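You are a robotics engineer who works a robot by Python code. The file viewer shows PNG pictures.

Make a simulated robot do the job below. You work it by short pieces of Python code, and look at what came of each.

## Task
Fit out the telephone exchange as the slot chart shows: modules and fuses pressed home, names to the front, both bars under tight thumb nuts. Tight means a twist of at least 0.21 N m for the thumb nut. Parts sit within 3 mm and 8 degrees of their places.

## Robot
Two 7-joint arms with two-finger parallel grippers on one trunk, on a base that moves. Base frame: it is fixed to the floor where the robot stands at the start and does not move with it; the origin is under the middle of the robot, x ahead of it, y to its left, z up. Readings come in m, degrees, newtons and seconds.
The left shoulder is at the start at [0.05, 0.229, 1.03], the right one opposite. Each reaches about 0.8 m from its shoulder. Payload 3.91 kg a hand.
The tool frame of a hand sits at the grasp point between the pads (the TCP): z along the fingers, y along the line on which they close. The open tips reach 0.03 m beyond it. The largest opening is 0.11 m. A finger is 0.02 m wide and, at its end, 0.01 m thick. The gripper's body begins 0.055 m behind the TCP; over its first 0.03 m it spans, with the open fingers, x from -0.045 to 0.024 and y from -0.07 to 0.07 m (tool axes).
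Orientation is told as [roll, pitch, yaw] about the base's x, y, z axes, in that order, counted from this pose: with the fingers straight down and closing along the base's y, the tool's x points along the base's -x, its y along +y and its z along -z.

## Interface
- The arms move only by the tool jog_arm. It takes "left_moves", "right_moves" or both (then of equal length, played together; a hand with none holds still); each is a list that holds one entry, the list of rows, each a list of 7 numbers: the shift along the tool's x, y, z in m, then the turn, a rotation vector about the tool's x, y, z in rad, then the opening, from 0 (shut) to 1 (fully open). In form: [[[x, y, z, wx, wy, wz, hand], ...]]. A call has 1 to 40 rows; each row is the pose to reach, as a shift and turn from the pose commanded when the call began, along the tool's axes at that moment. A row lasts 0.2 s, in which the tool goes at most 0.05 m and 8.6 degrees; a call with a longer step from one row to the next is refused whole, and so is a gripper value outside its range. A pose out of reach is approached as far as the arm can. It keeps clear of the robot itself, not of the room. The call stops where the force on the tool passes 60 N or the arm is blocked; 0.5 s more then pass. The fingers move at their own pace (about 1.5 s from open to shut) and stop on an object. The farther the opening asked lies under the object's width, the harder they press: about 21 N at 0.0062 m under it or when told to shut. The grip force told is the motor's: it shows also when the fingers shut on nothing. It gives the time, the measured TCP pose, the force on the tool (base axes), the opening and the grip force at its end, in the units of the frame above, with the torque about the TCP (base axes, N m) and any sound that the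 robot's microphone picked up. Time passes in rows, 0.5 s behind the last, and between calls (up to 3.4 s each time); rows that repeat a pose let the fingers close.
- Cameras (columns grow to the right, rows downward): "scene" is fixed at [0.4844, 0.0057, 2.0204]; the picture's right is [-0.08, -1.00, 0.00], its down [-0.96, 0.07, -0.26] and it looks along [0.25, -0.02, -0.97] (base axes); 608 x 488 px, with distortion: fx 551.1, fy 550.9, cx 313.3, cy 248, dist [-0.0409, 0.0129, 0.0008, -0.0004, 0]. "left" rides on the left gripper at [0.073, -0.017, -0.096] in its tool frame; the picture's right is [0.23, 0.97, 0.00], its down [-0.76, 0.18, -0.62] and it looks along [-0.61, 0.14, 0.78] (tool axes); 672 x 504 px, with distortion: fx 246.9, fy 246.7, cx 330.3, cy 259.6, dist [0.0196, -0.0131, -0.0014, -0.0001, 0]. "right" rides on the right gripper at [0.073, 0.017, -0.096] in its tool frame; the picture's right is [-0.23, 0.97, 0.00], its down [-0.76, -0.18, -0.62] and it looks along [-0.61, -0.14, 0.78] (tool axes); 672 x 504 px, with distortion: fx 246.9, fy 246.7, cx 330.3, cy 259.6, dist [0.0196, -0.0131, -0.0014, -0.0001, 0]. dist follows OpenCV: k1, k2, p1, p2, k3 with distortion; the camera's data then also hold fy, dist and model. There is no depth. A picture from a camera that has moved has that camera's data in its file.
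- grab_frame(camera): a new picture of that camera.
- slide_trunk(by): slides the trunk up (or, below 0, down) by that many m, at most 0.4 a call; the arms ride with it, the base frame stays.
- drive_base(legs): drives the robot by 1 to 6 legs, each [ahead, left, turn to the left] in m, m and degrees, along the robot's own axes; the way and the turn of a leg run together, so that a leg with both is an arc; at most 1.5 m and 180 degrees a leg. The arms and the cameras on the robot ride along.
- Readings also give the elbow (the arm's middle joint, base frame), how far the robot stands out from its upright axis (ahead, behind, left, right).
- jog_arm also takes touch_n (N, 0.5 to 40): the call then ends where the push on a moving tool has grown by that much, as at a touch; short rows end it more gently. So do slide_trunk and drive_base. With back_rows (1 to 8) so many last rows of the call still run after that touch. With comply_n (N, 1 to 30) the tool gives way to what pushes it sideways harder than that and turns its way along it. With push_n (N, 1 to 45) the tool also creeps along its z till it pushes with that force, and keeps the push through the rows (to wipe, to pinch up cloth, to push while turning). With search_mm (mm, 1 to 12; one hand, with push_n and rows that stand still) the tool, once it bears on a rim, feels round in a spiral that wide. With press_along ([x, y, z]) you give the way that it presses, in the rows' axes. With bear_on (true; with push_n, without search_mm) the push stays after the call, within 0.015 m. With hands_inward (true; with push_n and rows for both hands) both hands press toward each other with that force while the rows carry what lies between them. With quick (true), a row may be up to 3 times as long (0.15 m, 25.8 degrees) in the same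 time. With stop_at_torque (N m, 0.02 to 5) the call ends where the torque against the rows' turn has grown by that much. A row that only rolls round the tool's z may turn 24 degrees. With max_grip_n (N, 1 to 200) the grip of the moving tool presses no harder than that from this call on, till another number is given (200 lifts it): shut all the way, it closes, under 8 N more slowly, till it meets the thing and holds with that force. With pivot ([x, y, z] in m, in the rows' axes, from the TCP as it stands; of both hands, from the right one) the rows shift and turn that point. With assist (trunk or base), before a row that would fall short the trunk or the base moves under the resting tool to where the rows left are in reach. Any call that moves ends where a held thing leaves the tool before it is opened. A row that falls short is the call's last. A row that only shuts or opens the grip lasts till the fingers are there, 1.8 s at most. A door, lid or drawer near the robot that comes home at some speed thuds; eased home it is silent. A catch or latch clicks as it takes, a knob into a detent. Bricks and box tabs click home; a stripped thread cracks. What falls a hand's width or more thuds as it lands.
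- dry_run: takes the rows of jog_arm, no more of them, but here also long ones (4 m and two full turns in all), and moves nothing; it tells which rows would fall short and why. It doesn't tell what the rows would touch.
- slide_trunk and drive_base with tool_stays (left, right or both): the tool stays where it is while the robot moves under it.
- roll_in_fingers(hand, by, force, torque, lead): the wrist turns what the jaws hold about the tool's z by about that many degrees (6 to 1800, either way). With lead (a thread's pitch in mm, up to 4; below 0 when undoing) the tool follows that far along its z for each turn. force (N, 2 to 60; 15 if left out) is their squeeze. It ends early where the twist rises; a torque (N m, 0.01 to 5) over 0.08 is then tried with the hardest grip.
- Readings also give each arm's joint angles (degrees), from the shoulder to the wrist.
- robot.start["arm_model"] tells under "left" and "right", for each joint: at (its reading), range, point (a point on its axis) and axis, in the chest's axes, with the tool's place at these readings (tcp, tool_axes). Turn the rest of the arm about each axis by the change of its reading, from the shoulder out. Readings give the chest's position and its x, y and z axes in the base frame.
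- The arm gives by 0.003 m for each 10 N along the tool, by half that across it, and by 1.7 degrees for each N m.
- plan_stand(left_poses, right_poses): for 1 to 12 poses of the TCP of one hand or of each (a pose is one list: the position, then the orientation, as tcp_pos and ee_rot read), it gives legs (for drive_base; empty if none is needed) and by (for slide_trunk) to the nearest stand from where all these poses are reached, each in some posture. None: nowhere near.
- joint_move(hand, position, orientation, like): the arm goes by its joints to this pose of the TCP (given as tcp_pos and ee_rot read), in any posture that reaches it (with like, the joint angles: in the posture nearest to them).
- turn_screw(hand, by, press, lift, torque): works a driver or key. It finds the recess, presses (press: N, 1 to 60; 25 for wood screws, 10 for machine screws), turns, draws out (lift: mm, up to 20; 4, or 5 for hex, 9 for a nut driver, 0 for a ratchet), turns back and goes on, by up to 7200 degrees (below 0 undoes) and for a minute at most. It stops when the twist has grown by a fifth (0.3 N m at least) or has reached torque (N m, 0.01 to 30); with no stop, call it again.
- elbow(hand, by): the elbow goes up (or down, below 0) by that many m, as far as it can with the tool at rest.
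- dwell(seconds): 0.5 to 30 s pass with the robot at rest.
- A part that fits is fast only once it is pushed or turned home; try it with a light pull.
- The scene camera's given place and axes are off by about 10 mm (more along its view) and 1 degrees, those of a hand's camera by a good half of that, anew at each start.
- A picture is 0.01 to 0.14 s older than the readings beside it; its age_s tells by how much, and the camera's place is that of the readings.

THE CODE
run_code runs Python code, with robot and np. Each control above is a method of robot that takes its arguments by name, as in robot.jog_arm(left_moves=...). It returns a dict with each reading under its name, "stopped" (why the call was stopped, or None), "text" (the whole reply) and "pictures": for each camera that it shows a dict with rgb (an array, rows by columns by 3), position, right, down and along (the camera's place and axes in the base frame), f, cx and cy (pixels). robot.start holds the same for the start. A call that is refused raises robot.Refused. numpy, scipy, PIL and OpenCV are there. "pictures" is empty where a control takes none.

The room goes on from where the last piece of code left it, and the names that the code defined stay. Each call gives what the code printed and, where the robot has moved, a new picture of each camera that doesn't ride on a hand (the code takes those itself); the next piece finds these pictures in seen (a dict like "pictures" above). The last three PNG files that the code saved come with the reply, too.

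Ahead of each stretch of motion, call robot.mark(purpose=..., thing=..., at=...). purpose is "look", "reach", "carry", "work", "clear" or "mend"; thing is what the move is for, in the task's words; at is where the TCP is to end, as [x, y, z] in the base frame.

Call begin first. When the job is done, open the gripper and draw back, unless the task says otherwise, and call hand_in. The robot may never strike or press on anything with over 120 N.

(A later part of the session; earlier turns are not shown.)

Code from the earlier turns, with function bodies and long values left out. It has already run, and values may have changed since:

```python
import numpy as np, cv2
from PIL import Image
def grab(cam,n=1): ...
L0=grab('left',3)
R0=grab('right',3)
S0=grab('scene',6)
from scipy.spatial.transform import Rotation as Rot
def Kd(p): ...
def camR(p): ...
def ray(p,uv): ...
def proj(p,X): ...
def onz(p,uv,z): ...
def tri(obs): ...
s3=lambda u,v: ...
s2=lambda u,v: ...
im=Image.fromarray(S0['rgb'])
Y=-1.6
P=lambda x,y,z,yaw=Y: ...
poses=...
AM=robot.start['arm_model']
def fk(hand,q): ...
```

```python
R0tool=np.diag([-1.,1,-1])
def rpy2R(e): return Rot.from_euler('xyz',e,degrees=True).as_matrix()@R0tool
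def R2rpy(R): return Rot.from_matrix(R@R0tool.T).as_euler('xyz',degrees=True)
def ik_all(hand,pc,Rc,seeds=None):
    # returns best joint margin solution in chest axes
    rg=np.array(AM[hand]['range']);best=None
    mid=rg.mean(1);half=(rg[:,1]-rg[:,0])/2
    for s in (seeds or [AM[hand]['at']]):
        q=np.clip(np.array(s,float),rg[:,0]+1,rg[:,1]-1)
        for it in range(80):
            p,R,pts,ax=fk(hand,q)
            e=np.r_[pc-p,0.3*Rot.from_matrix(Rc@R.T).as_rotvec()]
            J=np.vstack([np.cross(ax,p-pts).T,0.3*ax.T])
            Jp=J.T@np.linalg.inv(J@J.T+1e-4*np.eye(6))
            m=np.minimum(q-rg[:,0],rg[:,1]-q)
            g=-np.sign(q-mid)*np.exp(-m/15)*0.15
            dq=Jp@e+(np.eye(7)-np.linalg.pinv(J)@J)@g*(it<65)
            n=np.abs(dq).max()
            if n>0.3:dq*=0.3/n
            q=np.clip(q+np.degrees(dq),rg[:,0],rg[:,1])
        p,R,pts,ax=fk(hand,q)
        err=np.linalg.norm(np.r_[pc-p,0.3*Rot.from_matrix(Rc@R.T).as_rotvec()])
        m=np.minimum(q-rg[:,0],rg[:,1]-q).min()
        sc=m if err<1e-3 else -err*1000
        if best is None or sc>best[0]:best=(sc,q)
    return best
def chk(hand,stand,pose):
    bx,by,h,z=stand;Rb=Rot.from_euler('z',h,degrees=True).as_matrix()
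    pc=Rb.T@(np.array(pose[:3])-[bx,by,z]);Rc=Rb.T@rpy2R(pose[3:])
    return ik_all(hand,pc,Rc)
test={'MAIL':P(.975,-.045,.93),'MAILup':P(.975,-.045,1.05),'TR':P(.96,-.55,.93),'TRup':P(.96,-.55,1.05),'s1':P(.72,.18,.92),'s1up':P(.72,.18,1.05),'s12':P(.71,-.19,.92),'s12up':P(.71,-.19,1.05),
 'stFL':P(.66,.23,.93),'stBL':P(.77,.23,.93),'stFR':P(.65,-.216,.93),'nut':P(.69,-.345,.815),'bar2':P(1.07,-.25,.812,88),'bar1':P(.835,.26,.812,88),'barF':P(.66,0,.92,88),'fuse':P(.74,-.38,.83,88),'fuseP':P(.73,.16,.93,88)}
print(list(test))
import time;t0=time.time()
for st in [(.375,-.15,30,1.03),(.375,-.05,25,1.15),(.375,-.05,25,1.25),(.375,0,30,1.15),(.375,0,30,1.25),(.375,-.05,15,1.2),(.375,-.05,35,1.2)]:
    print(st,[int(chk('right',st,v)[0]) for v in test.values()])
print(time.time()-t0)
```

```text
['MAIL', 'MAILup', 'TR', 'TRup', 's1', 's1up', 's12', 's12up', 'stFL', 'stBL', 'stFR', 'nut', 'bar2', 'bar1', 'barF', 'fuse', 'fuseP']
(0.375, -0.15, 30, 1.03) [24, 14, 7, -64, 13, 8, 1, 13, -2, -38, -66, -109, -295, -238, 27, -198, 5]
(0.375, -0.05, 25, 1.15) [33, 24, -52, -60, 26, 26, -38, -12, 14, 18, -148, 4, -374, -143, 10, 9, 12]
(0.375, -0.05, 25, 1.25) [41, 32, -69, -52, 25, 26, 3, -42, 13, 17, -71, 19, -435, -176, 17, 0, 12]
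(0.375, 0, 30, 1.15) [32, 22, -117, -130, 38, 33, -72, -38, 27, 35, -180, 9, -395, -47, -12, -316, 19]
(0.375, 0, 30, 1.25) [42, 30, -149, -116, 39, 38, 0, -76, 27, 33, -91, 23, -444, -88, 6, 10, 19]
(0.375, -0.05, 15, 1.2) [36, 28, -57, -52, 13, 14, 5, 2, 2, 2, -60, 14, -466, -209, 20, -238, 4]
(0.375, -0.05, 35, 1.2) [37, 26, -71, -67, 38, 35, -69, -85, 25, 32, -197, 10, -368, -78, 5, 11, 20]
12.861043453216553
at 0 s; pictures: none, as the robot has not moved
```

```python
print(fk('left',[0]*7)[3])
def ik_sw(hand,pc,Rc,N=72):
    _,Rz,pts,ax=fk(hand,[0]*7);ax=np.round(ax)
    Rz=np.round(Rz);S=pts[1]
    W=pc-Rc[:,2]*0.19;d=W-S;D=np.linalg.norm(d)
    a=np.array([.02,0,-.31]);b=np.array([-.02,0,-.30])
    qs=np.radians(np.linspace(8,150,600))
    vs=a+Rot.from_rotvec(np.outer(qs,ax[3])).apply(b);ns=np.linalg.norm(vs,axis=1)
    if D>ns.max() or D<ns.min(): return np.zeros((0,7)),np.zeros(0),np.zeros((0,3))
    q4=np.interp(-D,-ns,qs);R4=Rot.from_rotvec(q4*ax[3]);v=a+R4.apply(b)
    u=d/D;vv=v/np.linalg.norm(v);c=np.cross(vv,u);Ra=Rot.from_rotvec(c/np.linalg.norm(c)*np.arctan2(np.linalg.norm(c),vv@u))
    Rs=Rot.from_rotvec(np.outer(np.linspace(-np.pi,np.pi,N,endpoint=False),u))*Ra
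    e=Rs.as_euler('YXZ');el=S+Rs.apply(a)
    Rw=(Rs*R4).inv()*Rot.from_matrix(Rc@Rz.T);w=Rw.as_euler('ZYZ')
    wrap=lambda x:(x+np.pi)%(2*np.pi)-np.pi
    out=[];els=[]
    for e_ in (e,np.c_[e[:,0]+np.pi,np.pi-e[:,1],e[:,2]+np.pi]):
        for w_ in (w,np.c_[w[:,0]+np.pi,-w[:,1],w[:,2]+np.pi]):
            q=np.c_[e_[:,0]*ax[0,1],e_[:,1]*ax[1,0],e_[:,2]*ax[2,2],np.full(N,q4),w_[:,0]*ax[4,2],w_[:,1]*ax[5,1],w_[:,2]*ax[6,2]]
            out.append(np.degrees(wrap(q)));els.append(el)
    q=np.vstack(out);rg=np.array(AM[hand]['range'])
    m=np.minimum(q-rg[:,0],rg[:,1]-q).min(1)
    return q,m,np.vstack(els)
def chk(hand,stand,pose,sg=None):
    bx,by,h,z=stand;Rb=Rot.from_euler('z',h,degrees=True).as_matrix()
    pc=Rb.T@(np.array(pose[:3])-[bx,by,z]);Rc=Rb.T@rpy2R(pose[3:])
    q,m,el=ik_sw(hand,pc,Rc)
    if len(q)==0: return -99,None
    if sg is None: sg=np.sign(AM[hand]['at'][5])
    m=np.where((np.sign(q[:,5])==sg)&(np.abs(el[:,1])>0.17),m,-98)
    i=m.argmax();return m[i],q[i]
m,q=chk('right',(.375,-.15,30,1.03),test['MAIL']);print(m,q,fk('right',q)[:2])
test['bar2b']=P(1.07,-.25,.812,-92);test['bar1b']=P(.835,.26,.812,-92);test['barFb']=P(.66,0,.92,-92);test['fuseb']=P(.74,-.38,.83,-92);test['fusePb']=P(.73,.16,.93,-92)
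print(list(test))
for st in [(.375,-.15,30,1.03),(.375,-.15,30,1.13),(.375,-.15,30,1.2),(.375,-.1,25,1.15),(.375,-.1,25,1.25),(.4,-.1,15,1.15),(.4,-.1,15,1.2),(.4,-.1,0,1.15),(.42,-.05,10,1.15),(.42,-.05,0,1.15)]:
    print(st,[int(chk('right',st,v)[0]) for v in test.values()])
```

```text
[[ 0.     -1.      0.    ]
 [ 1.      0.     -0.    ]
 [ 0.0001 -0.      1.    ]
 [-0.     -1.     -0.    ]
 [ 0.0001 -0.      1.    ]
 [-0.     -1.     -0.    ]
 [ 0.     -0.      1.    ]]
29.849615105864217 [ 114.0531   27.8689 -116.8845   67.2211  -64.6705   85.1504 -115.1732] (array([ 0.5721, -0.2092, -0.1   ]), array([[-0.8517,  0.524 , -0.0001],
       [ 0.524 ,  0.8517,  0.0001],
       [ 0.0001,  0.    , -1.    ]]))
['MAIL', 'MAILup', 'TR', 'TRup', 's1', 's1up', 's12', 's12up', 'stFL', 'stBL', 'stFR', 'nut', 'bar2', 'bar1', 'barF', 'fuse', 'fuseP', 'bar2b', 'bar1b', 'barFb', 'fuseb', 'fusePb']
(0.375, -0.15, 30, 1.03) [29, 19, 41, 29, -98, -98, 1, 16, -98, -98, -99, -99, 34, -99, 27, -2, 6, 34, -99, 27, -2, 18]
(0.375, -0.15, 30, 1.13) [35, 27, 41, 39, -98, -98, 0, 4, -98, -98, -99, -4, 43, -99, 25, 2, 7, 43, -99, 25, 2, 19]
(0.375, -0.15, 30, 1.2) [39, 32, 40, 42, -98, -98, 2, 0, -98, -98, -99, 5, 43, -99, 28, 11, 6, 43, -99, 28, 11, 19]
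(0.375, -0.1, 25, 1.15) [35, 30, 40, 39, 18, 17, -1, 1, -98, -98, -99, 1, 44, -99, 20, 9, 8, 44, -99, 20, 9, 22]
(0.375, -0.1, 25, 1.25) [41, 35, 39, 40, 16, 18, 6, -2, -98, -98, -5, 16, 19, -99, 26, 22, 7, 19, -99, 26, 22, 21]
(0.4, -0.1, 15, 1.15) [36, 30, 33, 33, -98, -98, 2, 4, -98, -98, -99, 1, 39, -99, 25, 10, -98, 39, -99, 25, 10, -98]
(0.4, -0.1, 15, 1.2) [38, 33, 33, 33, -98, -98, 4, 2, -98, -98, -99, 8, 28, -99, 27, 15, -98, 28, -99, 27, 15, -98]
(0.4, -0.1, 0, 1.15) [-98, -98, 23, 23, -98, -98, 14, 17, -98, -99, 0, 11, -99, -99, 16, 20, -98, -99, -99, 18, 20, -98]
(0.42, -0.05, 10, 1.15) [37, 31, 35, 34, -98, -98, -1, 1, -98, -98, -99, 3, 42, -99, 17, 12, -98, 42, -99, 17, 12, -98]
(0.42, -0.05, 0, 1.15) [25, 23, 28, 28, -98, -98, 6, 9, -98, -98, -99, 9, -99, -99, 21, 18, -98, -99, -99, 24, 18, -98]
at 0 s; pictures: none, as the robot has not moved
```

```python
_c={h:fk(h,[0]*7) for h in AM}
_fk=fk
def fk(hand,q):
    if not np.any(q): return _c[hand]
    return _fk(hand,q)
def chk(hand,stand,pose,sg=None,ey=0.12):
    bx,by,h,z=stand;Rb=Rot.from_euler('z',h,degrees=True).as_matrix()
    pc=Rb.T@(np.array(pose[:3])-[bx,by,z]);Rc=Rb.T@rpy2R(pose[3:])
    q,m,el=ik_sw(hand,pc,Rc)
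    if len(q)==0: return -99,None
    if sg is None: sg=np.sign(AM[hand]['at'][5])
    m=np.where((np.sign(q[:,5])==sg)&((np.abs(el[:,1])>ey)|(el[:,0]>0.22)),m,-98)
    i=m.argmax();return m[i],q[i]
keys=['MAIL','MAILup','TR','TRup','s1','s1up','s12','s12up']
res=[]
t0=time.time()
for bx in (.33,.375):
  for by in (-.25,-.2,-.15,-.1,-.05):
    for h in (0,10,20,30,40):
      for z in (1.03,1.13,1.2,1.27):
        ms=[chk('right',(bx,by,h,z),test[k])[0] for k in keys]
        res.append((min(ms),(bx,by,h,z),[int(m) for m in ms]))
res.sort(key=lambda r:-r[0])
for r in res[:20]:print(r)
print(time.time()-t0)
```

```text
(np.float64(10.891683288783923), (0.33, -0.1, 20, 1.2), [36, 30, 37, 34, 10, 11, 13, 10])
(np.float64(10.435015528660223), (0.33, -0.1, 20, 1.13), [33, 24, 36, 30, 11, 10, 10, 14])
(np.float64(8.610032446678783), (0.33, -0.1, 20, 1.27), [30, 35, 39, 36, 8, 11, 19, 10])
(np.float64(7.956596024086412), (0.33, -0.15, 30, 1.03), [27, 14, 37, 26, 15, 7, 9, 20])
(np.float64(7.691627072810206), (0.33, -0.05, 20, 1.2), [38, 30, 33, 32, 21, 22, 10, 7])
(np.float64(7.415589377004721), (0.33, -0.05, 20, 1.27), [39, 35, 19, 34, 20, 22, 16, 7])
(np.float64(7.258834096630778), (0.33, -0.15, 30, 1.2), [38, 30, 39, 39, 14, 15, 9, 7])
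(np.float64(7.217745470003251), (0.33, -0.05, 20, 1.13), [34, 25, 34, 26, 22, 21, 7, 11])
(np.float64(6.981096814647657), (0.33, -0.15, 30, 1.27), [41, 34, 39, 40, 12, 15, 16, 6])
(np.float64(6.969510042183089), (0.375, -0.05, 10, 1.2), [35, 31, 38, 33, 8, 8, 9, 6])
(np.float64(6.853674810249885), (0.33, -0.2, 40, 1.03), [27, 16, 40, 27, 19, 10, 6, 20])
(np.float64(6.782009467860888), (0.33, -0.15, 30, 1.13), [34, 25, 39, 37, 15, 14, 6, 11])
(np.float64(6.690602201679468), (0.375, -0.05, 10, 1.27), [32, 35, 35, 36, 7, 8, 15, 6])
(np.float64(6.490680517028579), (0.375, -0.05, 10, 1.13), [35, 27, 35, 28, 8, 7, 6, 11])
(np.float64(5.4490694440059215), (0.375, -0.05, 10, 1.03), [28, 16, 30, 13, 8, 5, 8, 18])
(np.float64(4.914208807600943), (0.33, -0.2, 40, 1.2), [39, 30, 39, 43, 19, 20, 7, 4])
(np.float64(4.8273298694047355), (0.33, -0.1, 30, 1.03), [28, 17, 36, 24, 25, 20, 4, 18])
(np.float64(4.626549054316371), (0.33, -0.2, 40, 1.27), [43, 34, 38, 41, 16, 20, 14, 4])
(np.float64(4.5556554853769455), (0.375, -0.1, 20, 1.03), [29, 19, 36, 26, 10, 7, 4, 18])
(np.float64(4.4202639146418505), (0.33, -0.2, 40, 1.13), [33, 25, 42, 38, 20, 18, 4, 9])
2.9588427543640137
at 0 s; pictures: none, as the robot has not moved
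```

```python
ST=dict(robot.start)
VIEWS={}
def upd(r):
    for k,v in r.items():
        if k not in('pictures',): ST[k]=v
    return r
def brief(r,h=None):
    s=f"t={r['t']} stop={r['stopped']}"
    for hd in ([h] if h else ['left','right']):
        s+=f"\n {hd}: p={r[hd+'_tcp_pos']} e={r[hd+'_ee_rot']} F={r[hd+'_force']} T={r[hd+'_wrist_torque']} w={r[hd+'_width']} g={r[hd+'_grasp_force']} q={r[hd+'_joint angles']}"
    print(s)
def view(name,cam,n=3):
    p=grab(cam,n)
    if cam!='scene':
        p['tcp']=np.array(ST[cam+'_tcp_pos']);p['ee']=np.array(ST[cam+'_ee_rot']);p['w']=ST[cam+'_width']
    p['cam']=cam;VIEWS[name]=p;return p
for n,p,c in(('L0',L0,'left'),('R0',R0,'right')):
    p['tcp']=np.array(ST[c+'_tcp_pos']);p['ee']=np.array(ST[c+'_ee_rot']);p['w']=ST[c+'_width'];p['cam']=c;VIEWS[n]=p
S0['cam']='scene';VIEWS['S0']=S0
robot.mark(purpose='reach',thing='POWER module',at=[0.743,-0.193,1.237])
r=upd(robot.slide_trunk(by=0.14));brief(r)
r=upd(robot.drive_base(legs=[[0.3217,-0.1435,20]]));print(r['text'])
view('L1','left');view('R1','right')
def up(p,f,s=2,box=None):
    im=Image.fromarray(p['rgb'])
    if box: im=im.crop(box)
    im.resize((im.width*s,im.height*s),Image.BICUBIC).save(f)
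up(VIEWS['L1'],'a.png');up(VIEWS['R1'],'b.png')
```

```text
t=2.2 stop=None
 left: p=[0.3458, 0.0732, 1.3025] e=[0.0, 0.0, 0.1] F=[0.5, 0.2, -0.5] T=[0.03, 0.01, 0.03] w=0.1101 g=0.0 q=[127.9, 22.9, -76.8, 88.7, 128.0, -115.2, 79.0]
 right: p=[0.3416, -0.2382, 1.2381] e=[0.1, 0.0, -0.1] F=[0.0, 0.2, -0.2] T=[0.04, 0.0, 0.04] w=0.1102 g=0.1 q=[126.7, 54.2, -84.2, 108.4, -55.7, 115.1, -116.7]
t: 4.6
left_tcp_pos: [0.6351, 0.1031, 1.3034]
left_ee_rot: [0.0, 0.0, 20.0]
left_force: [0.1, -0.8, -0.3]
left_wrist_torque: [-0.02, 0.03, 0.0]
left_width: 0.1101
left_grasp_force: 0.1
left_joint angles: [128.0, 22.8, -76.8, 88.6, 128.1, -115.2, 79.0]
left_elbow: [0.4845, 0.3251, 1.3531]
right_tcp_pos: [0.7392, -0.1902, 1.2379]
right_ee_rot: [0.0, 0.0, 19.9]
right_force: [0.2, 0.2, 0.1]
right_wrist_torque: [-0.01, -0.01, 0.01]
right_width: 0.1102
right_grasp_force: 0.1
right_joint angles: [126.8, 54.1, -84.1, 108.3, -55.6, 115.2, -116.7]
right_elbow: [0.6935, -0.4526, 1.2916]
trunk travel left (down, up): [-0.39, 0.113]
robot x, y, heading: [0.3353, -0.0792, 19.9]
stands out: [0.389, 0.295, 0.398, 0.532]
chest position: [0.336, -0.0829, 1.1696]
chest axes: [[0.9402, 0.3405, 0.0005], [-0.3405, 0.9402, -0.0002], [-0.0006, 0.0, 1.0]]
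at 5 s; pictures: scene, a.png, b.png
```

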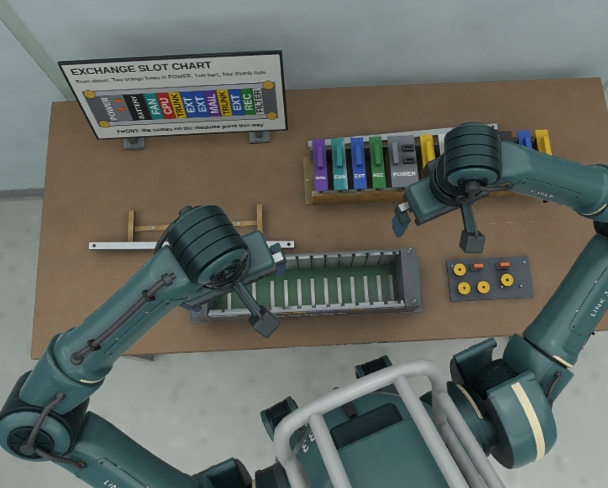

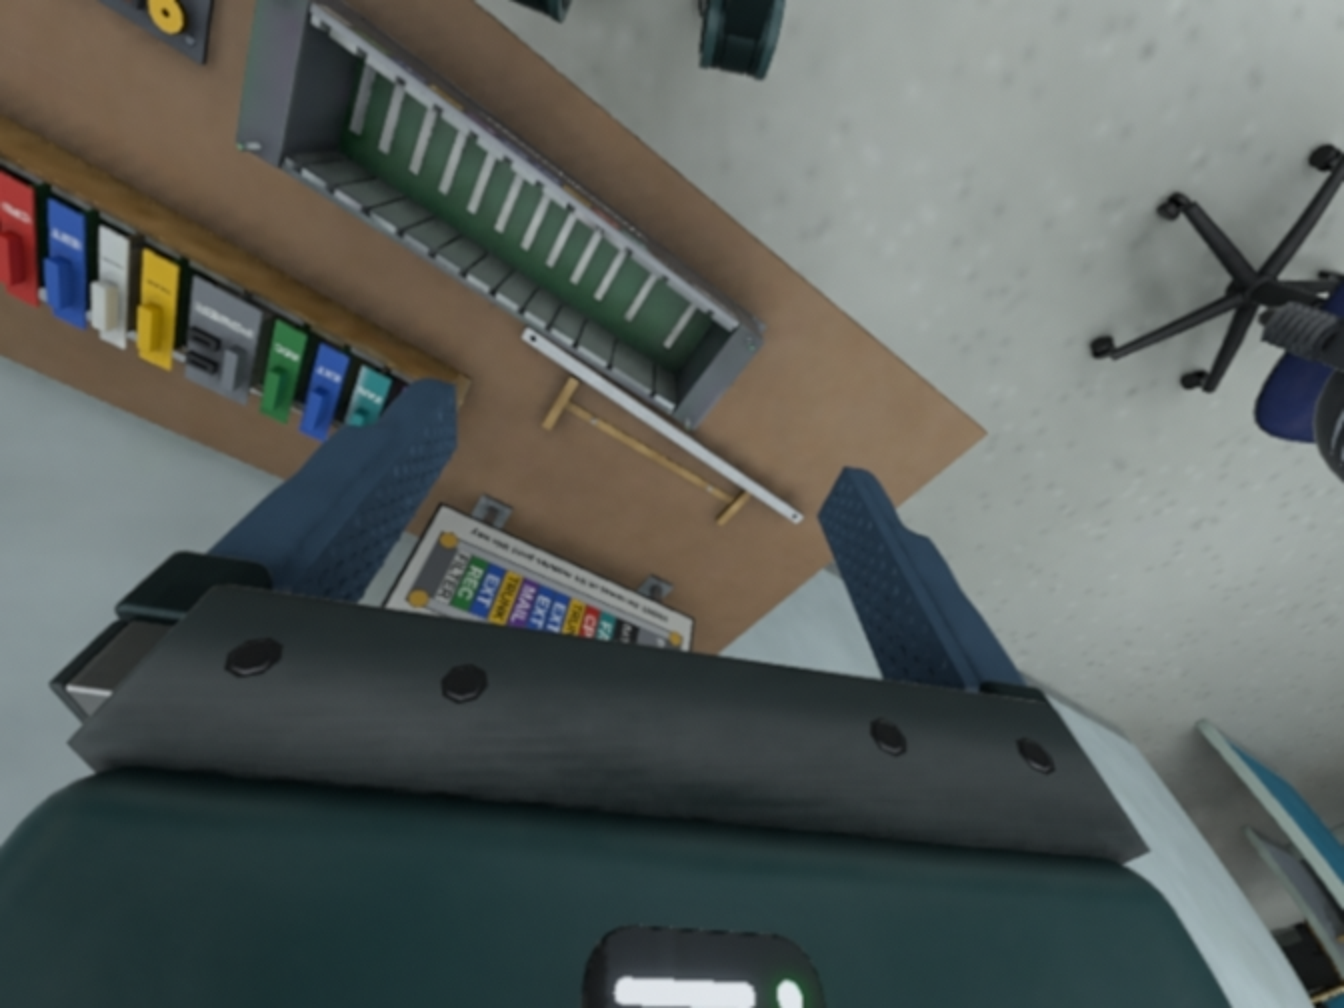

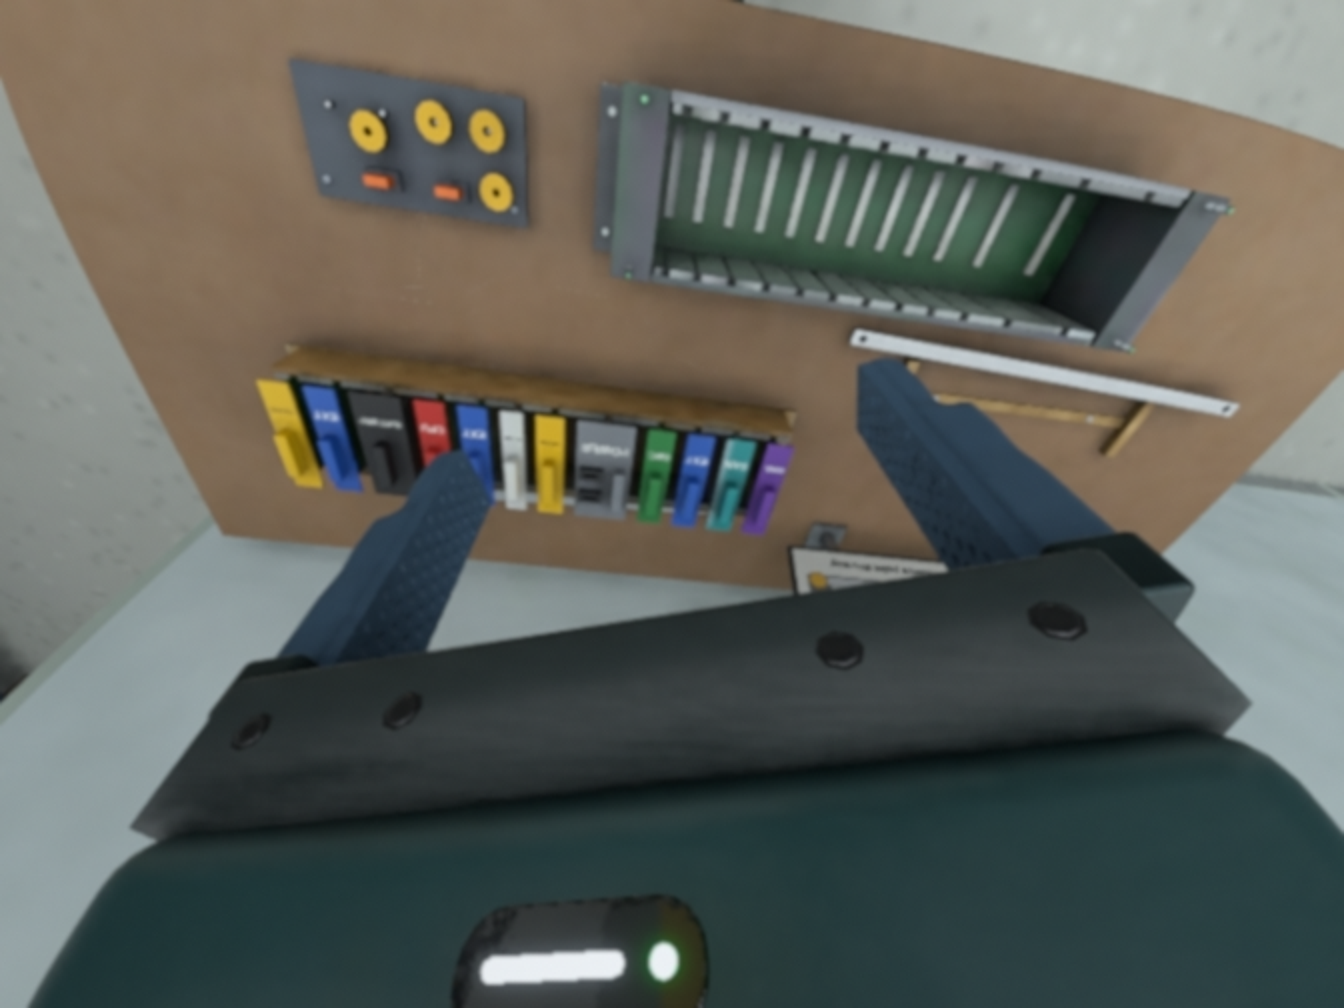

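```python
from scipy.spatial.transform import Slerp
CMD={}
def meas(h): return np.array(ST[h+'_tcp_pos'],float),rpy2R(ST[h+'_ee_rot'])
def resync(h): CMD[h]=meas(h)
for h in('left','right'): resync(h)
GR={'left':1.0,'right':1.0}
def densify(p0,R0,wps,rad=0.03):
    # polyline with rounded corners; wps: list of (pos,R)
    Ps=[np.array(p0,float)]+[np.array(w[0],float) for w in wps];Rs=[R0]+[w[1] for w in wps]
    us=[0.];pts=[Ps[0]]
    def seg(a,b,ua,ub):
        n=max(2,int(np.linalg.norm(b-a)/0.001),40)
        for t in np.linspace(0,1,n+1)[1:]: pts.append(a+(b-a)*t);us.append(ua+(ub-ua)*t)
    cur=Ps[0];cu=0.
    for i in range(1,len(Ps)):
        if i==len(Ps)-1: seg(cur,Ps[i],cu,i);break
        l1=np.linalg.norm(Ps[i]-Ps[i-1]);l2=np.linalg.norm(Ps[i+1]-Ps[i])
        rr=rad[i-1] if np.ndim(rad) else rad
        f1=min(rr/max(l1,1e-6),.49 if i>1 else .9);f2=min(rr/max(l2,1e-6),.49 if i<len(Ps)-2 else .9)
        a=Ps[i]+(Ps[i-1]-Ps[i])*f1;b=Ps[i]+(Ps[i+1]-Ps[i])*f2
        seg(cur,a,cu,i-f1)
        for t in np.linspace(0,1,41)[1:]:
            pts.append((1-t)**2*a+2*t*(1-t)*Ps[i]+t*t*b);us.append((1-t)**2*(i-f1)+2*t*(1-t)*i+t*t*(i+f2))
        cur=b;cu=i+f2
    sl=Slerp(np.arange(len(Rs)),Rot.from_matrix(np.array(Rs)))
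    us=np.clip(us,0,len(Rs)-1)
    return np.array(pts),sl(us),np.array(us)
def mkrows(h,wps,g=None,v=0.04,wv=7.0,n=None,rad=0.03,gfrom=0.0,ease=2):
    p0,R0=CMD[h]
    pts,rs,us=densify(p0,R0,wps,rad)
    dl=np.linalg.norm(np.diff(pts,axis=0),axis=1)/v;da=np.degrees((rs[:-1].inv()*rs[1:]).magnitude())/wv
    s=np.r_[0,np.cumsum(np.maximum(dl,da)+1e-9)]
    if n is None: n=max(1,int(np.ceil(s[-1]+ease)))
    k=np.arange(n)+.5;w=np.minimum(1,np.minimum(k,n-k)/max(ease,1e-6));c=np.cumsum(w)/w.sum()*s[-1]
    rows=[]
    g=GR[h] if g is None else g
    for ci in c:
        j=min(np.searchsorted(s,ci-1e-12),len(s)-1)
        gg=g if us[j]>=gfrom else GR[h]
        rows.append([*(R0.T@(pts[j]-p0)),*Rot.from_matrix(R0.T@rs[j].as_matrix()).as_rotvec(),gg])
    return [[float(x) for x in r] for r in rows]
LOG=[]
def run(rowsd,**kw):
    a={h+'_moves':[r] for h,r in rowsd.items()}
    r=upd(robot.jog_arm(**a,**kw))
    for h,rows in rowsd.items():
        p0,R0=CMD[h];l=np.array(rows[-1])
        CMD[h]=(p0+R0@l[:3],R0@Rot.from_rotvec(l[3:6]).as_matrix());GR[h]=l[6]
        if r['stopped'] or 'push_n' in kw or 'comply_n' in kw: resync(h)
        LOG.append((r['t'],h,CMD[h],meas(h),r[h+'_force']))
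    return r
def err(h):
    pm,Rm=meas(h);pc,Rc=CMD[h]
    return np.round((pm-pc)*1000,2),np.round(np.degrees(Rot.from_matrix(Rm@Rc.T).as_rotvec()),2)
def go(h,wps,g=None,v=0.04,wv=7.0,rad=0.03,gfrom=0,ease=2,hold=0,**kw):
    rows=mkrows(h,wps,g,v,wv,None,rad,gfrom,ease);rows+= [rows[-1]]*hold
    r=run({h:rows},**kw);brief(r,h);print(' meas-cmd',*err(h))
    extra=[k for k in r if k not in robot.start]
    for k in extra: print(' ',k,r[k])
    return r
def D(yaw,roll=0,pitch=0): return rpy2R([roll,pitch,yaw])
Lp=(np.array([0.60,0.45,1.12]),D(-62,0,-25))
print(Lp[1])
Rp=(np.array([0.955,-0.225,0.99]),D(-1.6))
rl=mkrows('left',[Lp]);rr=mkrows('right',[Rp],n=len(rl))
print(len(rl))
r=robot.dry_run(left_moves=[rl],right_moves=[rr]);print(r['text'])
print(onz(S0,(295+100.5-.5,110+43-.5),.90))
```

```text
[[-0.4255  0.8829  0.1984]
 [ 0.8002  0.4695 -0.3731]
 [-0.4226  0.     -0.9063]]
15
every row is in reach
[ 0.9831 -0.2128  0.9   ]
at 5 s; pictures: scene
```

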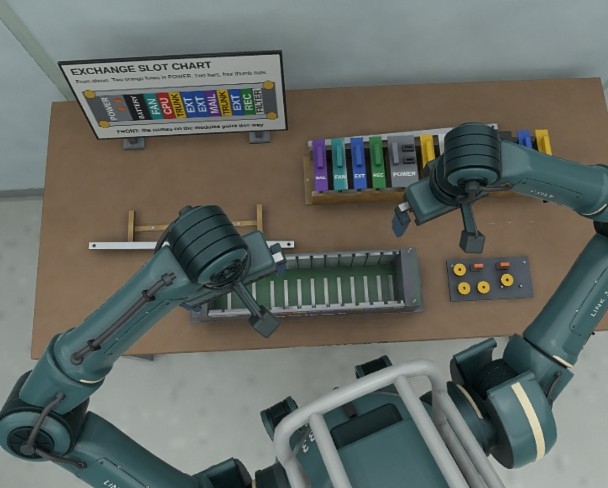

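```python
Rp=(np.array([0.955,-0.213,0.99]),D(-1.6))
rl=mkrows('left',[Lp]);rr=mkrows('right',[Rp],g=0.3,n=len(rl))
robot.mark(purpose='reach',thing='POWER module',at=Rp[0].tolist())
r=run({'left':rl,'right':rr});brief(r);print(err('left'),err('right'));print(r['chest position'])
view('L2','left');view('R2','right')
up(VIEWS['L2'],'a.png');up(VIEWS['R2'],'b.png')
```

```text
t=8.1 stop=None
 left: p=[0.6006, 0.4498, 1.1195] e=[0.1, -25.4, -62.1] F=[-0.1, 0.1, -0.3] T=[0.03, -0.02, 0.01] w=0.1101 g=0.0 q=[99.9, 77.3, -80.6, 88.1, 115.7, -99.3, -64.7]
 right: p=[0.955, -0.2127, 0.991] e=[0.0, 0.2, -1.4] F=[-1.0, 0.5, 0.1] T=[0.01, -0.03, -0.05] w=0.0334 g=0.0 q=[101.2, 49.4, -106.5, 78.1, -81.1, 83.8, -131.6]
(array([ 0.6, -0.2, -0.5]), array([-0.31, -0.27, -0.06])) (array([0. , 0.3, 1. ]), array([0.01, 0.2 , 0.2 ]))
[0.3373, -0.0837, 1.1726]
at 8 s; pictures: scene, a.png, b.png
```

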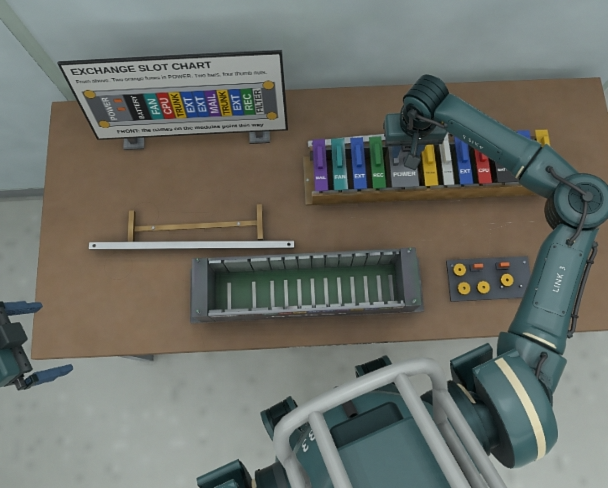

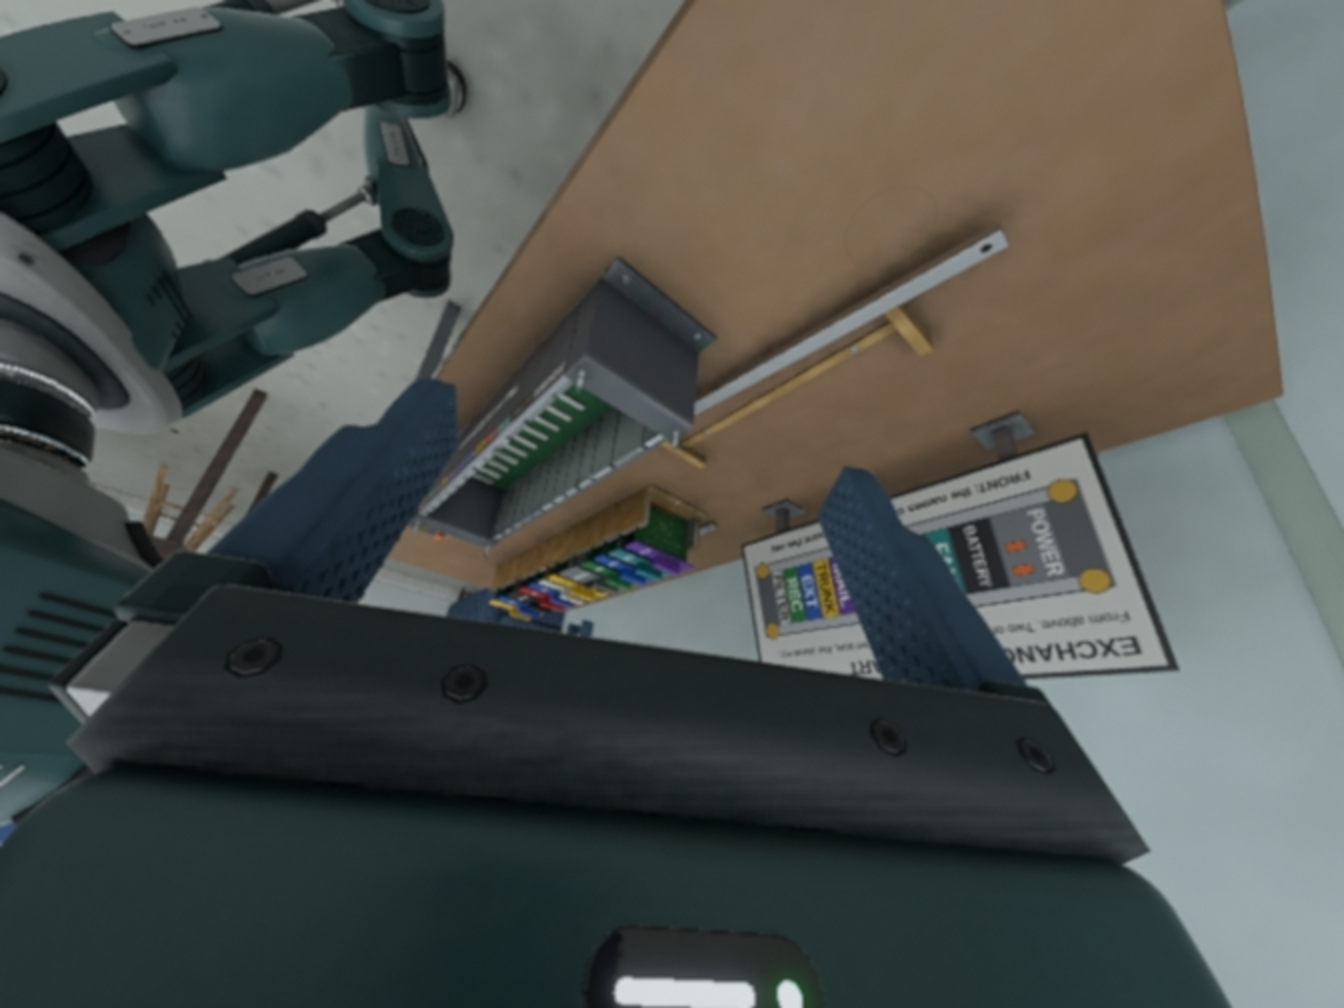

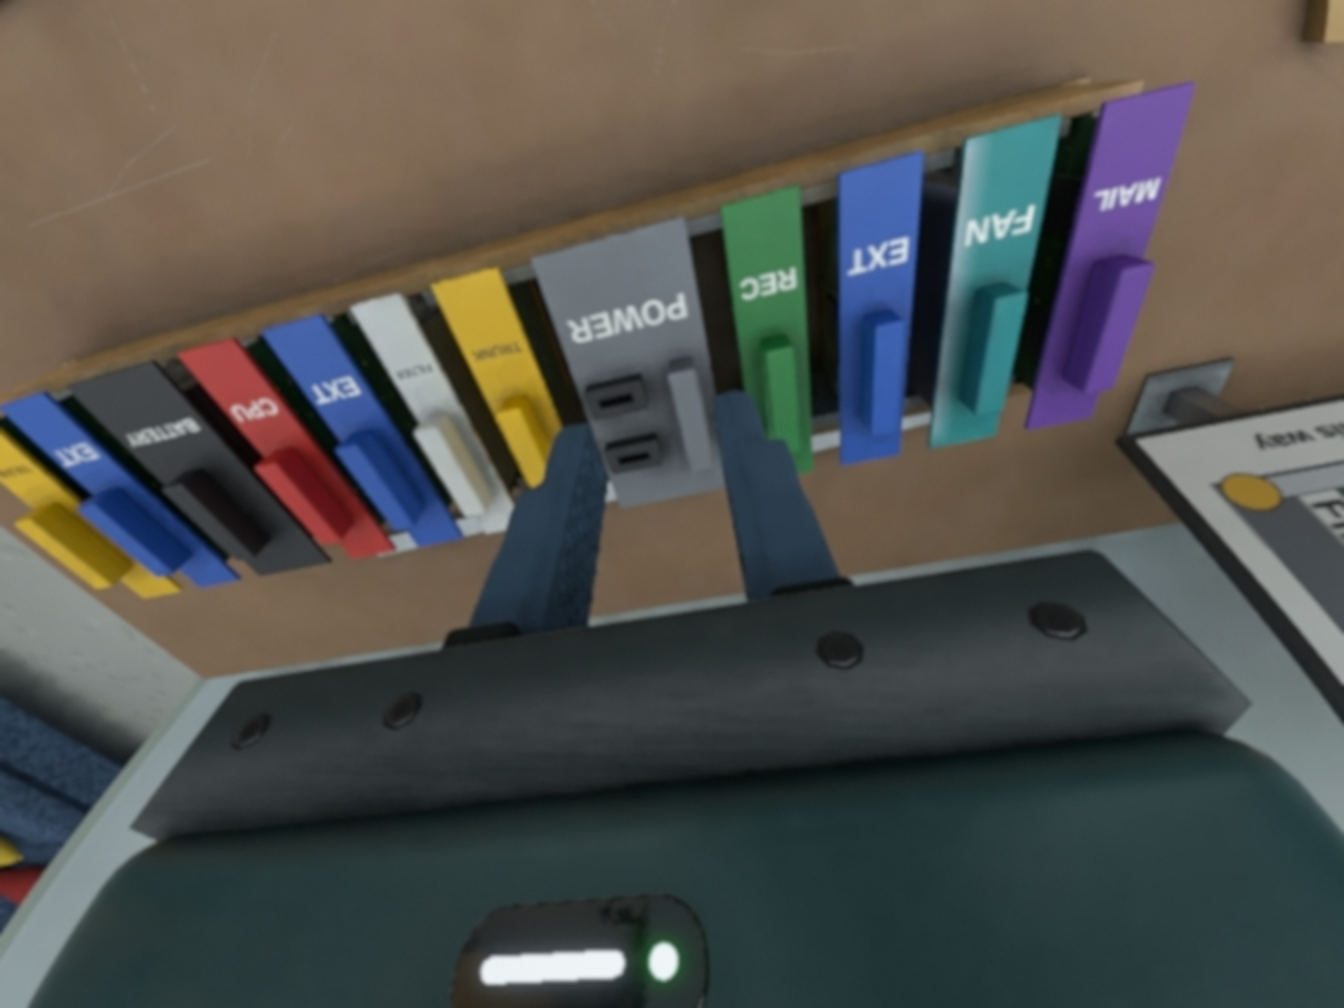

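```python
up(VIEWS['R1'],'a.png',8,(290,30,480,170));up(VIEWS['R1'],'b.png',8,(450,60,640,215));up(VIEWS['L2'],'c.png',8,(195,120,375,320))
```

```text
at 8 s; pictures: a.png, b.png, c.png
```

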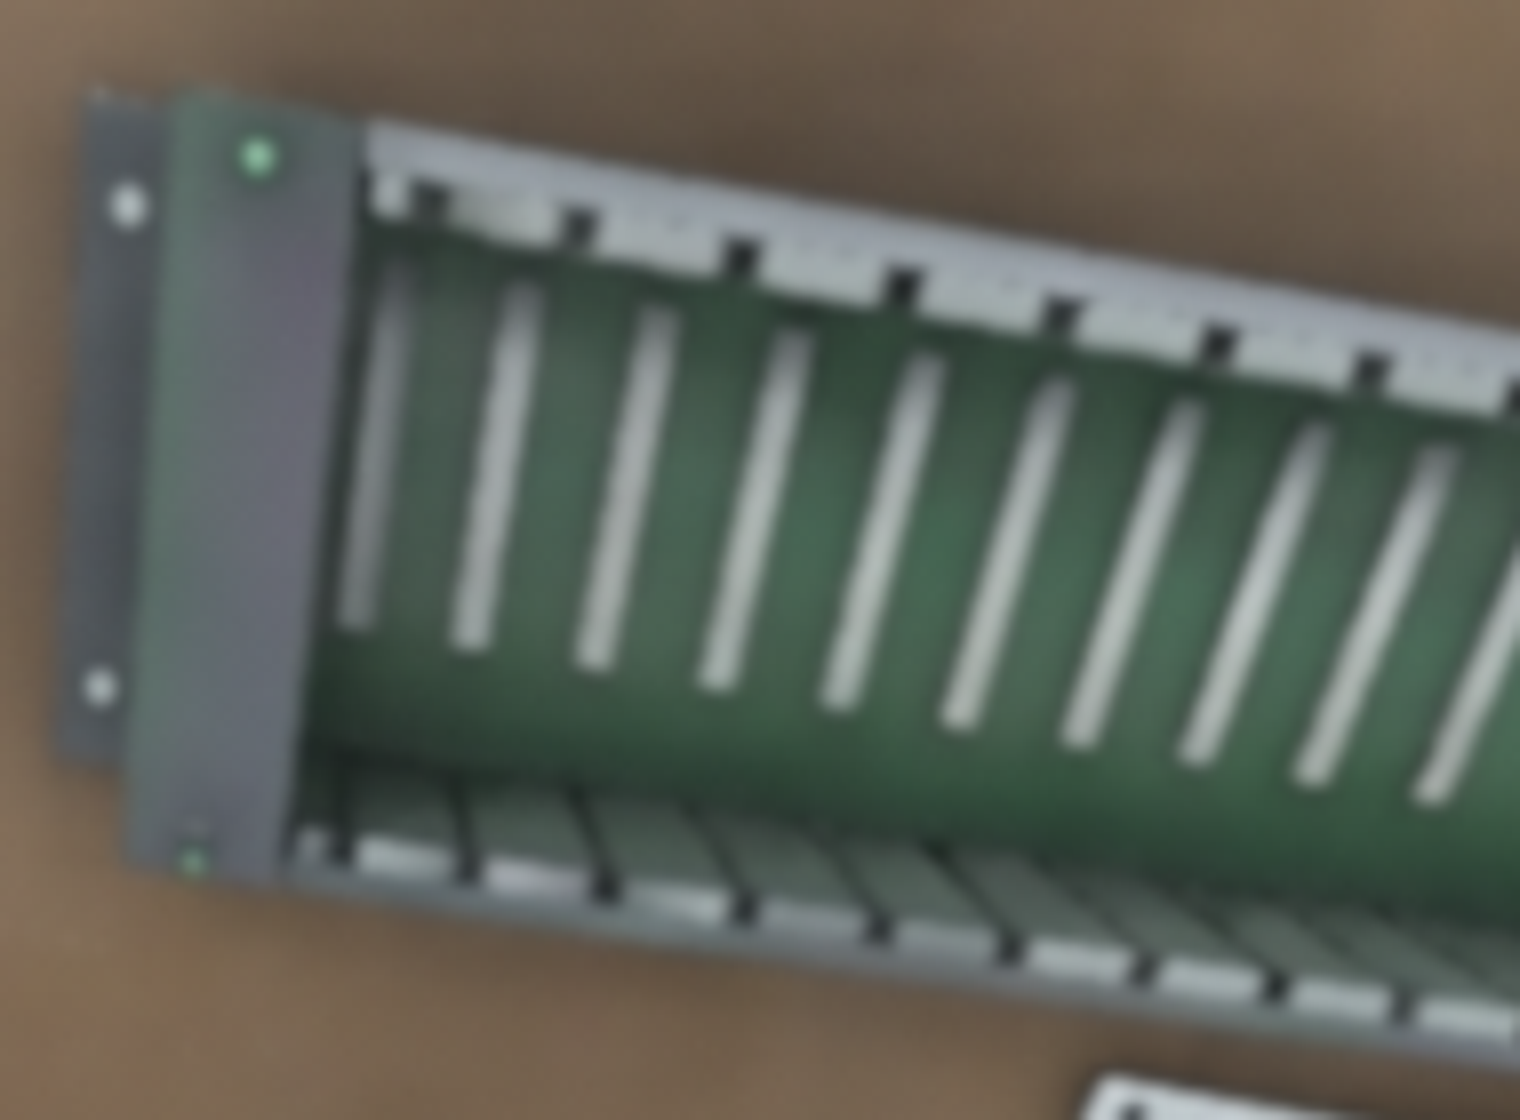

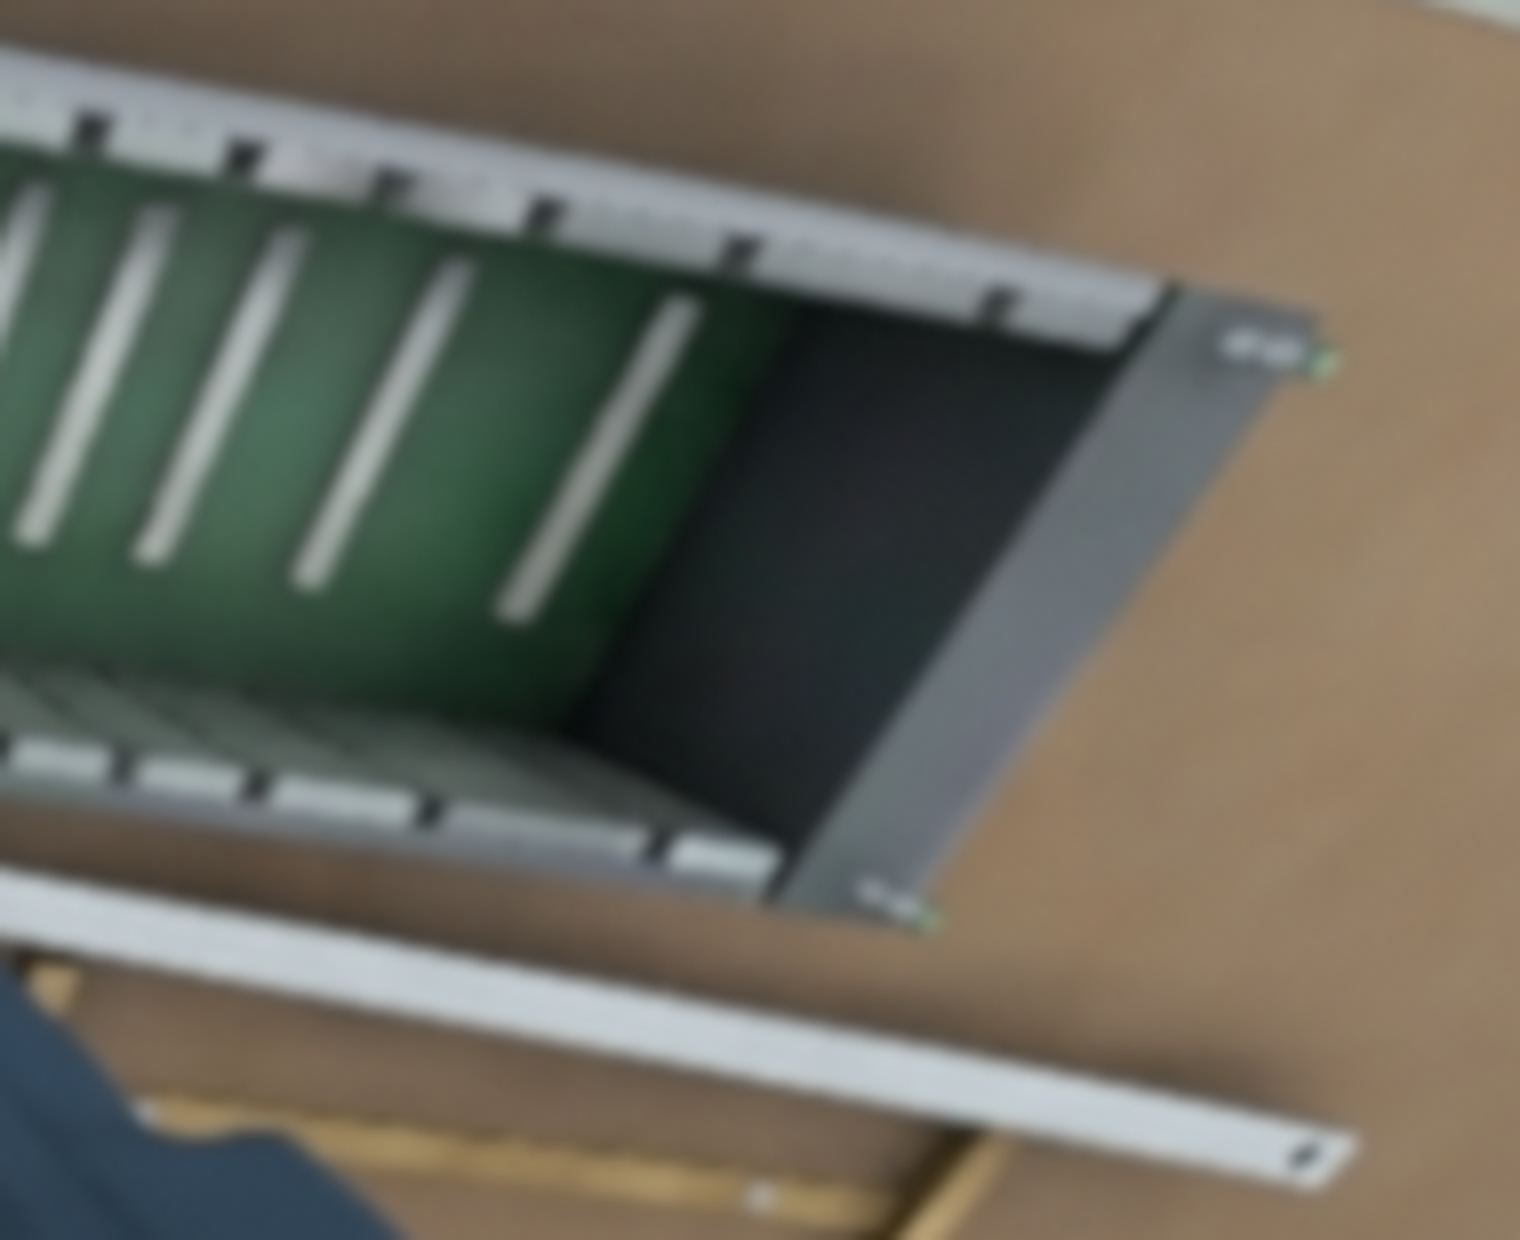

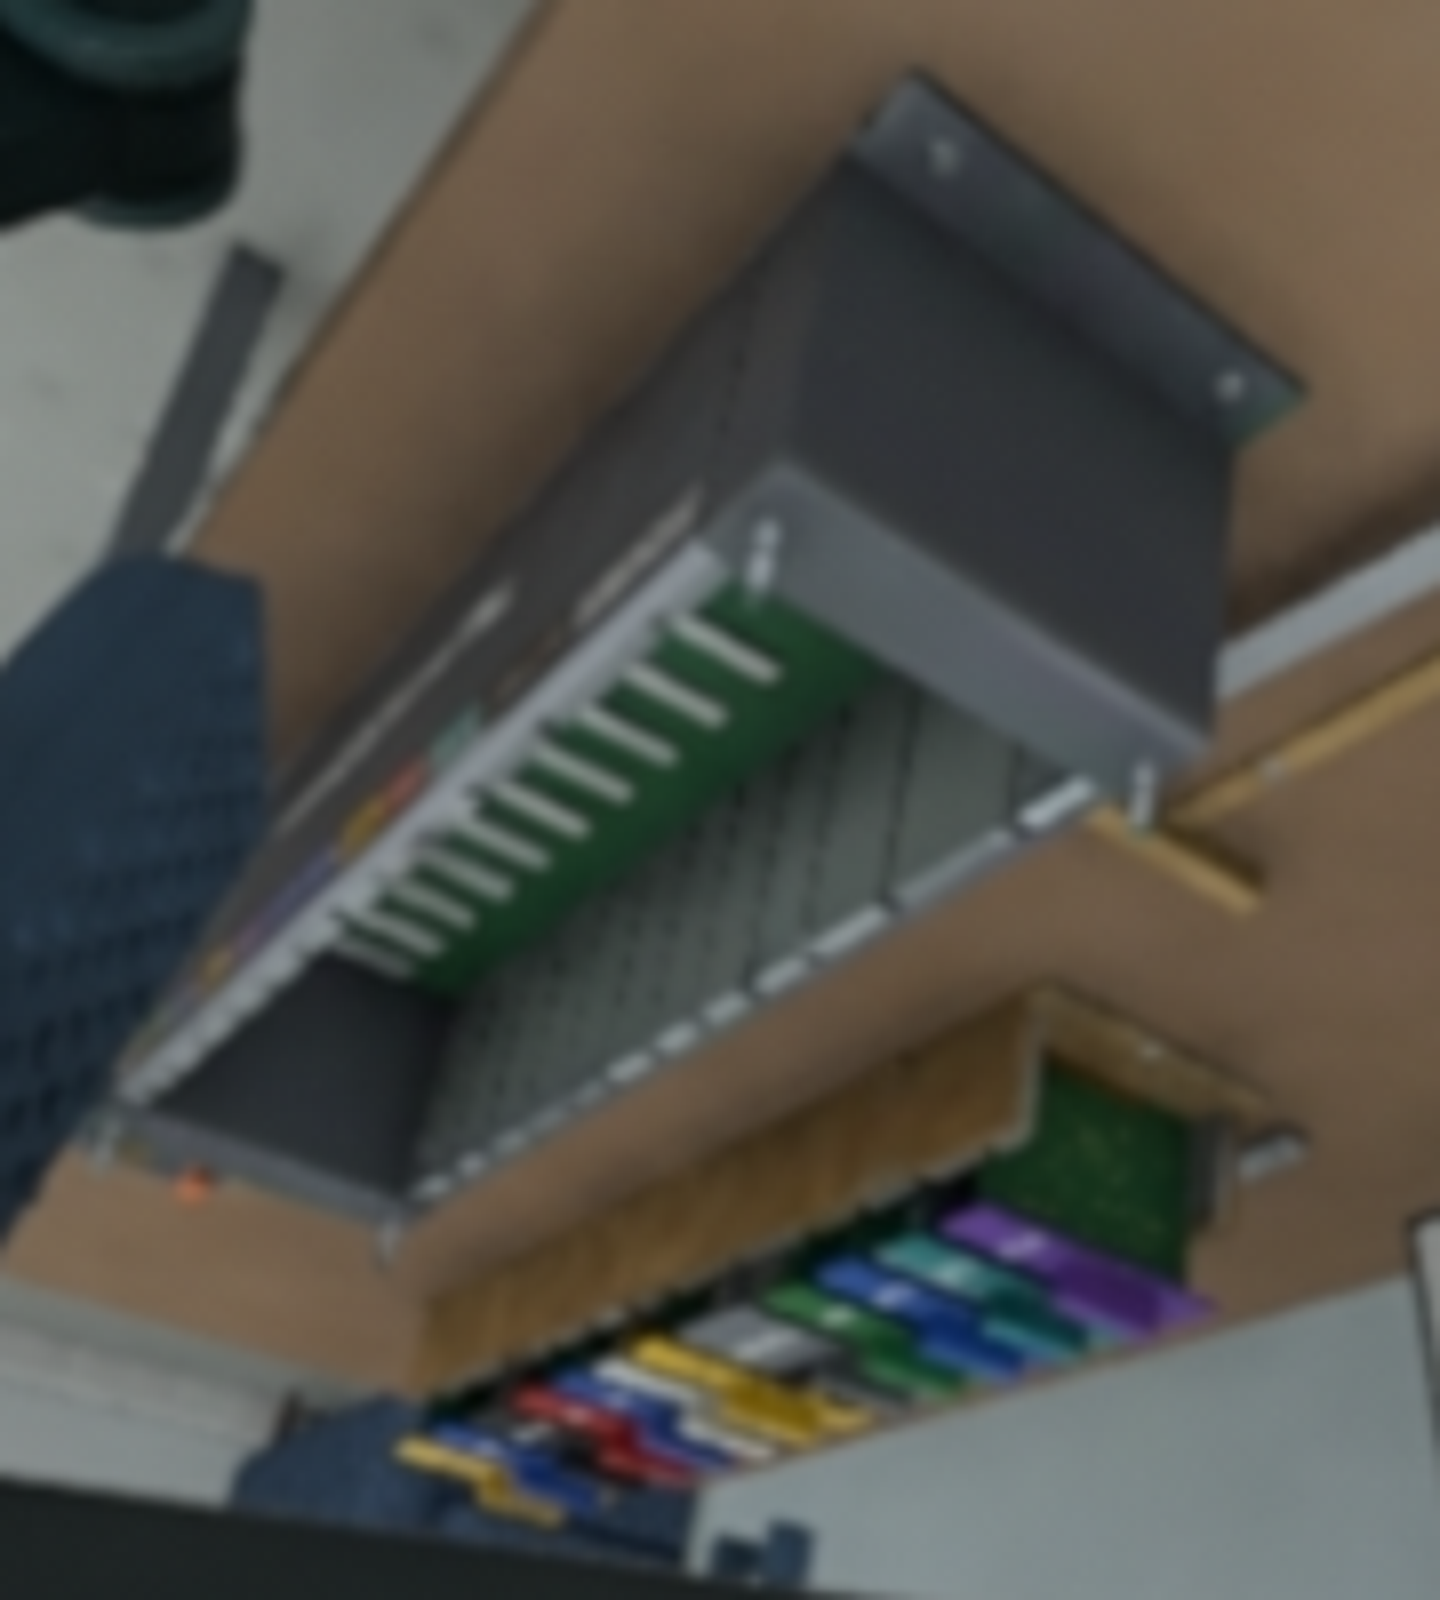

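```python
up(S0,'a.png',12,(185,240,315,330));up(S0,'b.png',12,(300,240,430,330));up(VIEWS['L1'],'c.png',6,(110,0,410,270))
```

```text
at 8 s; pictures: a.png, b.png, c.png
```

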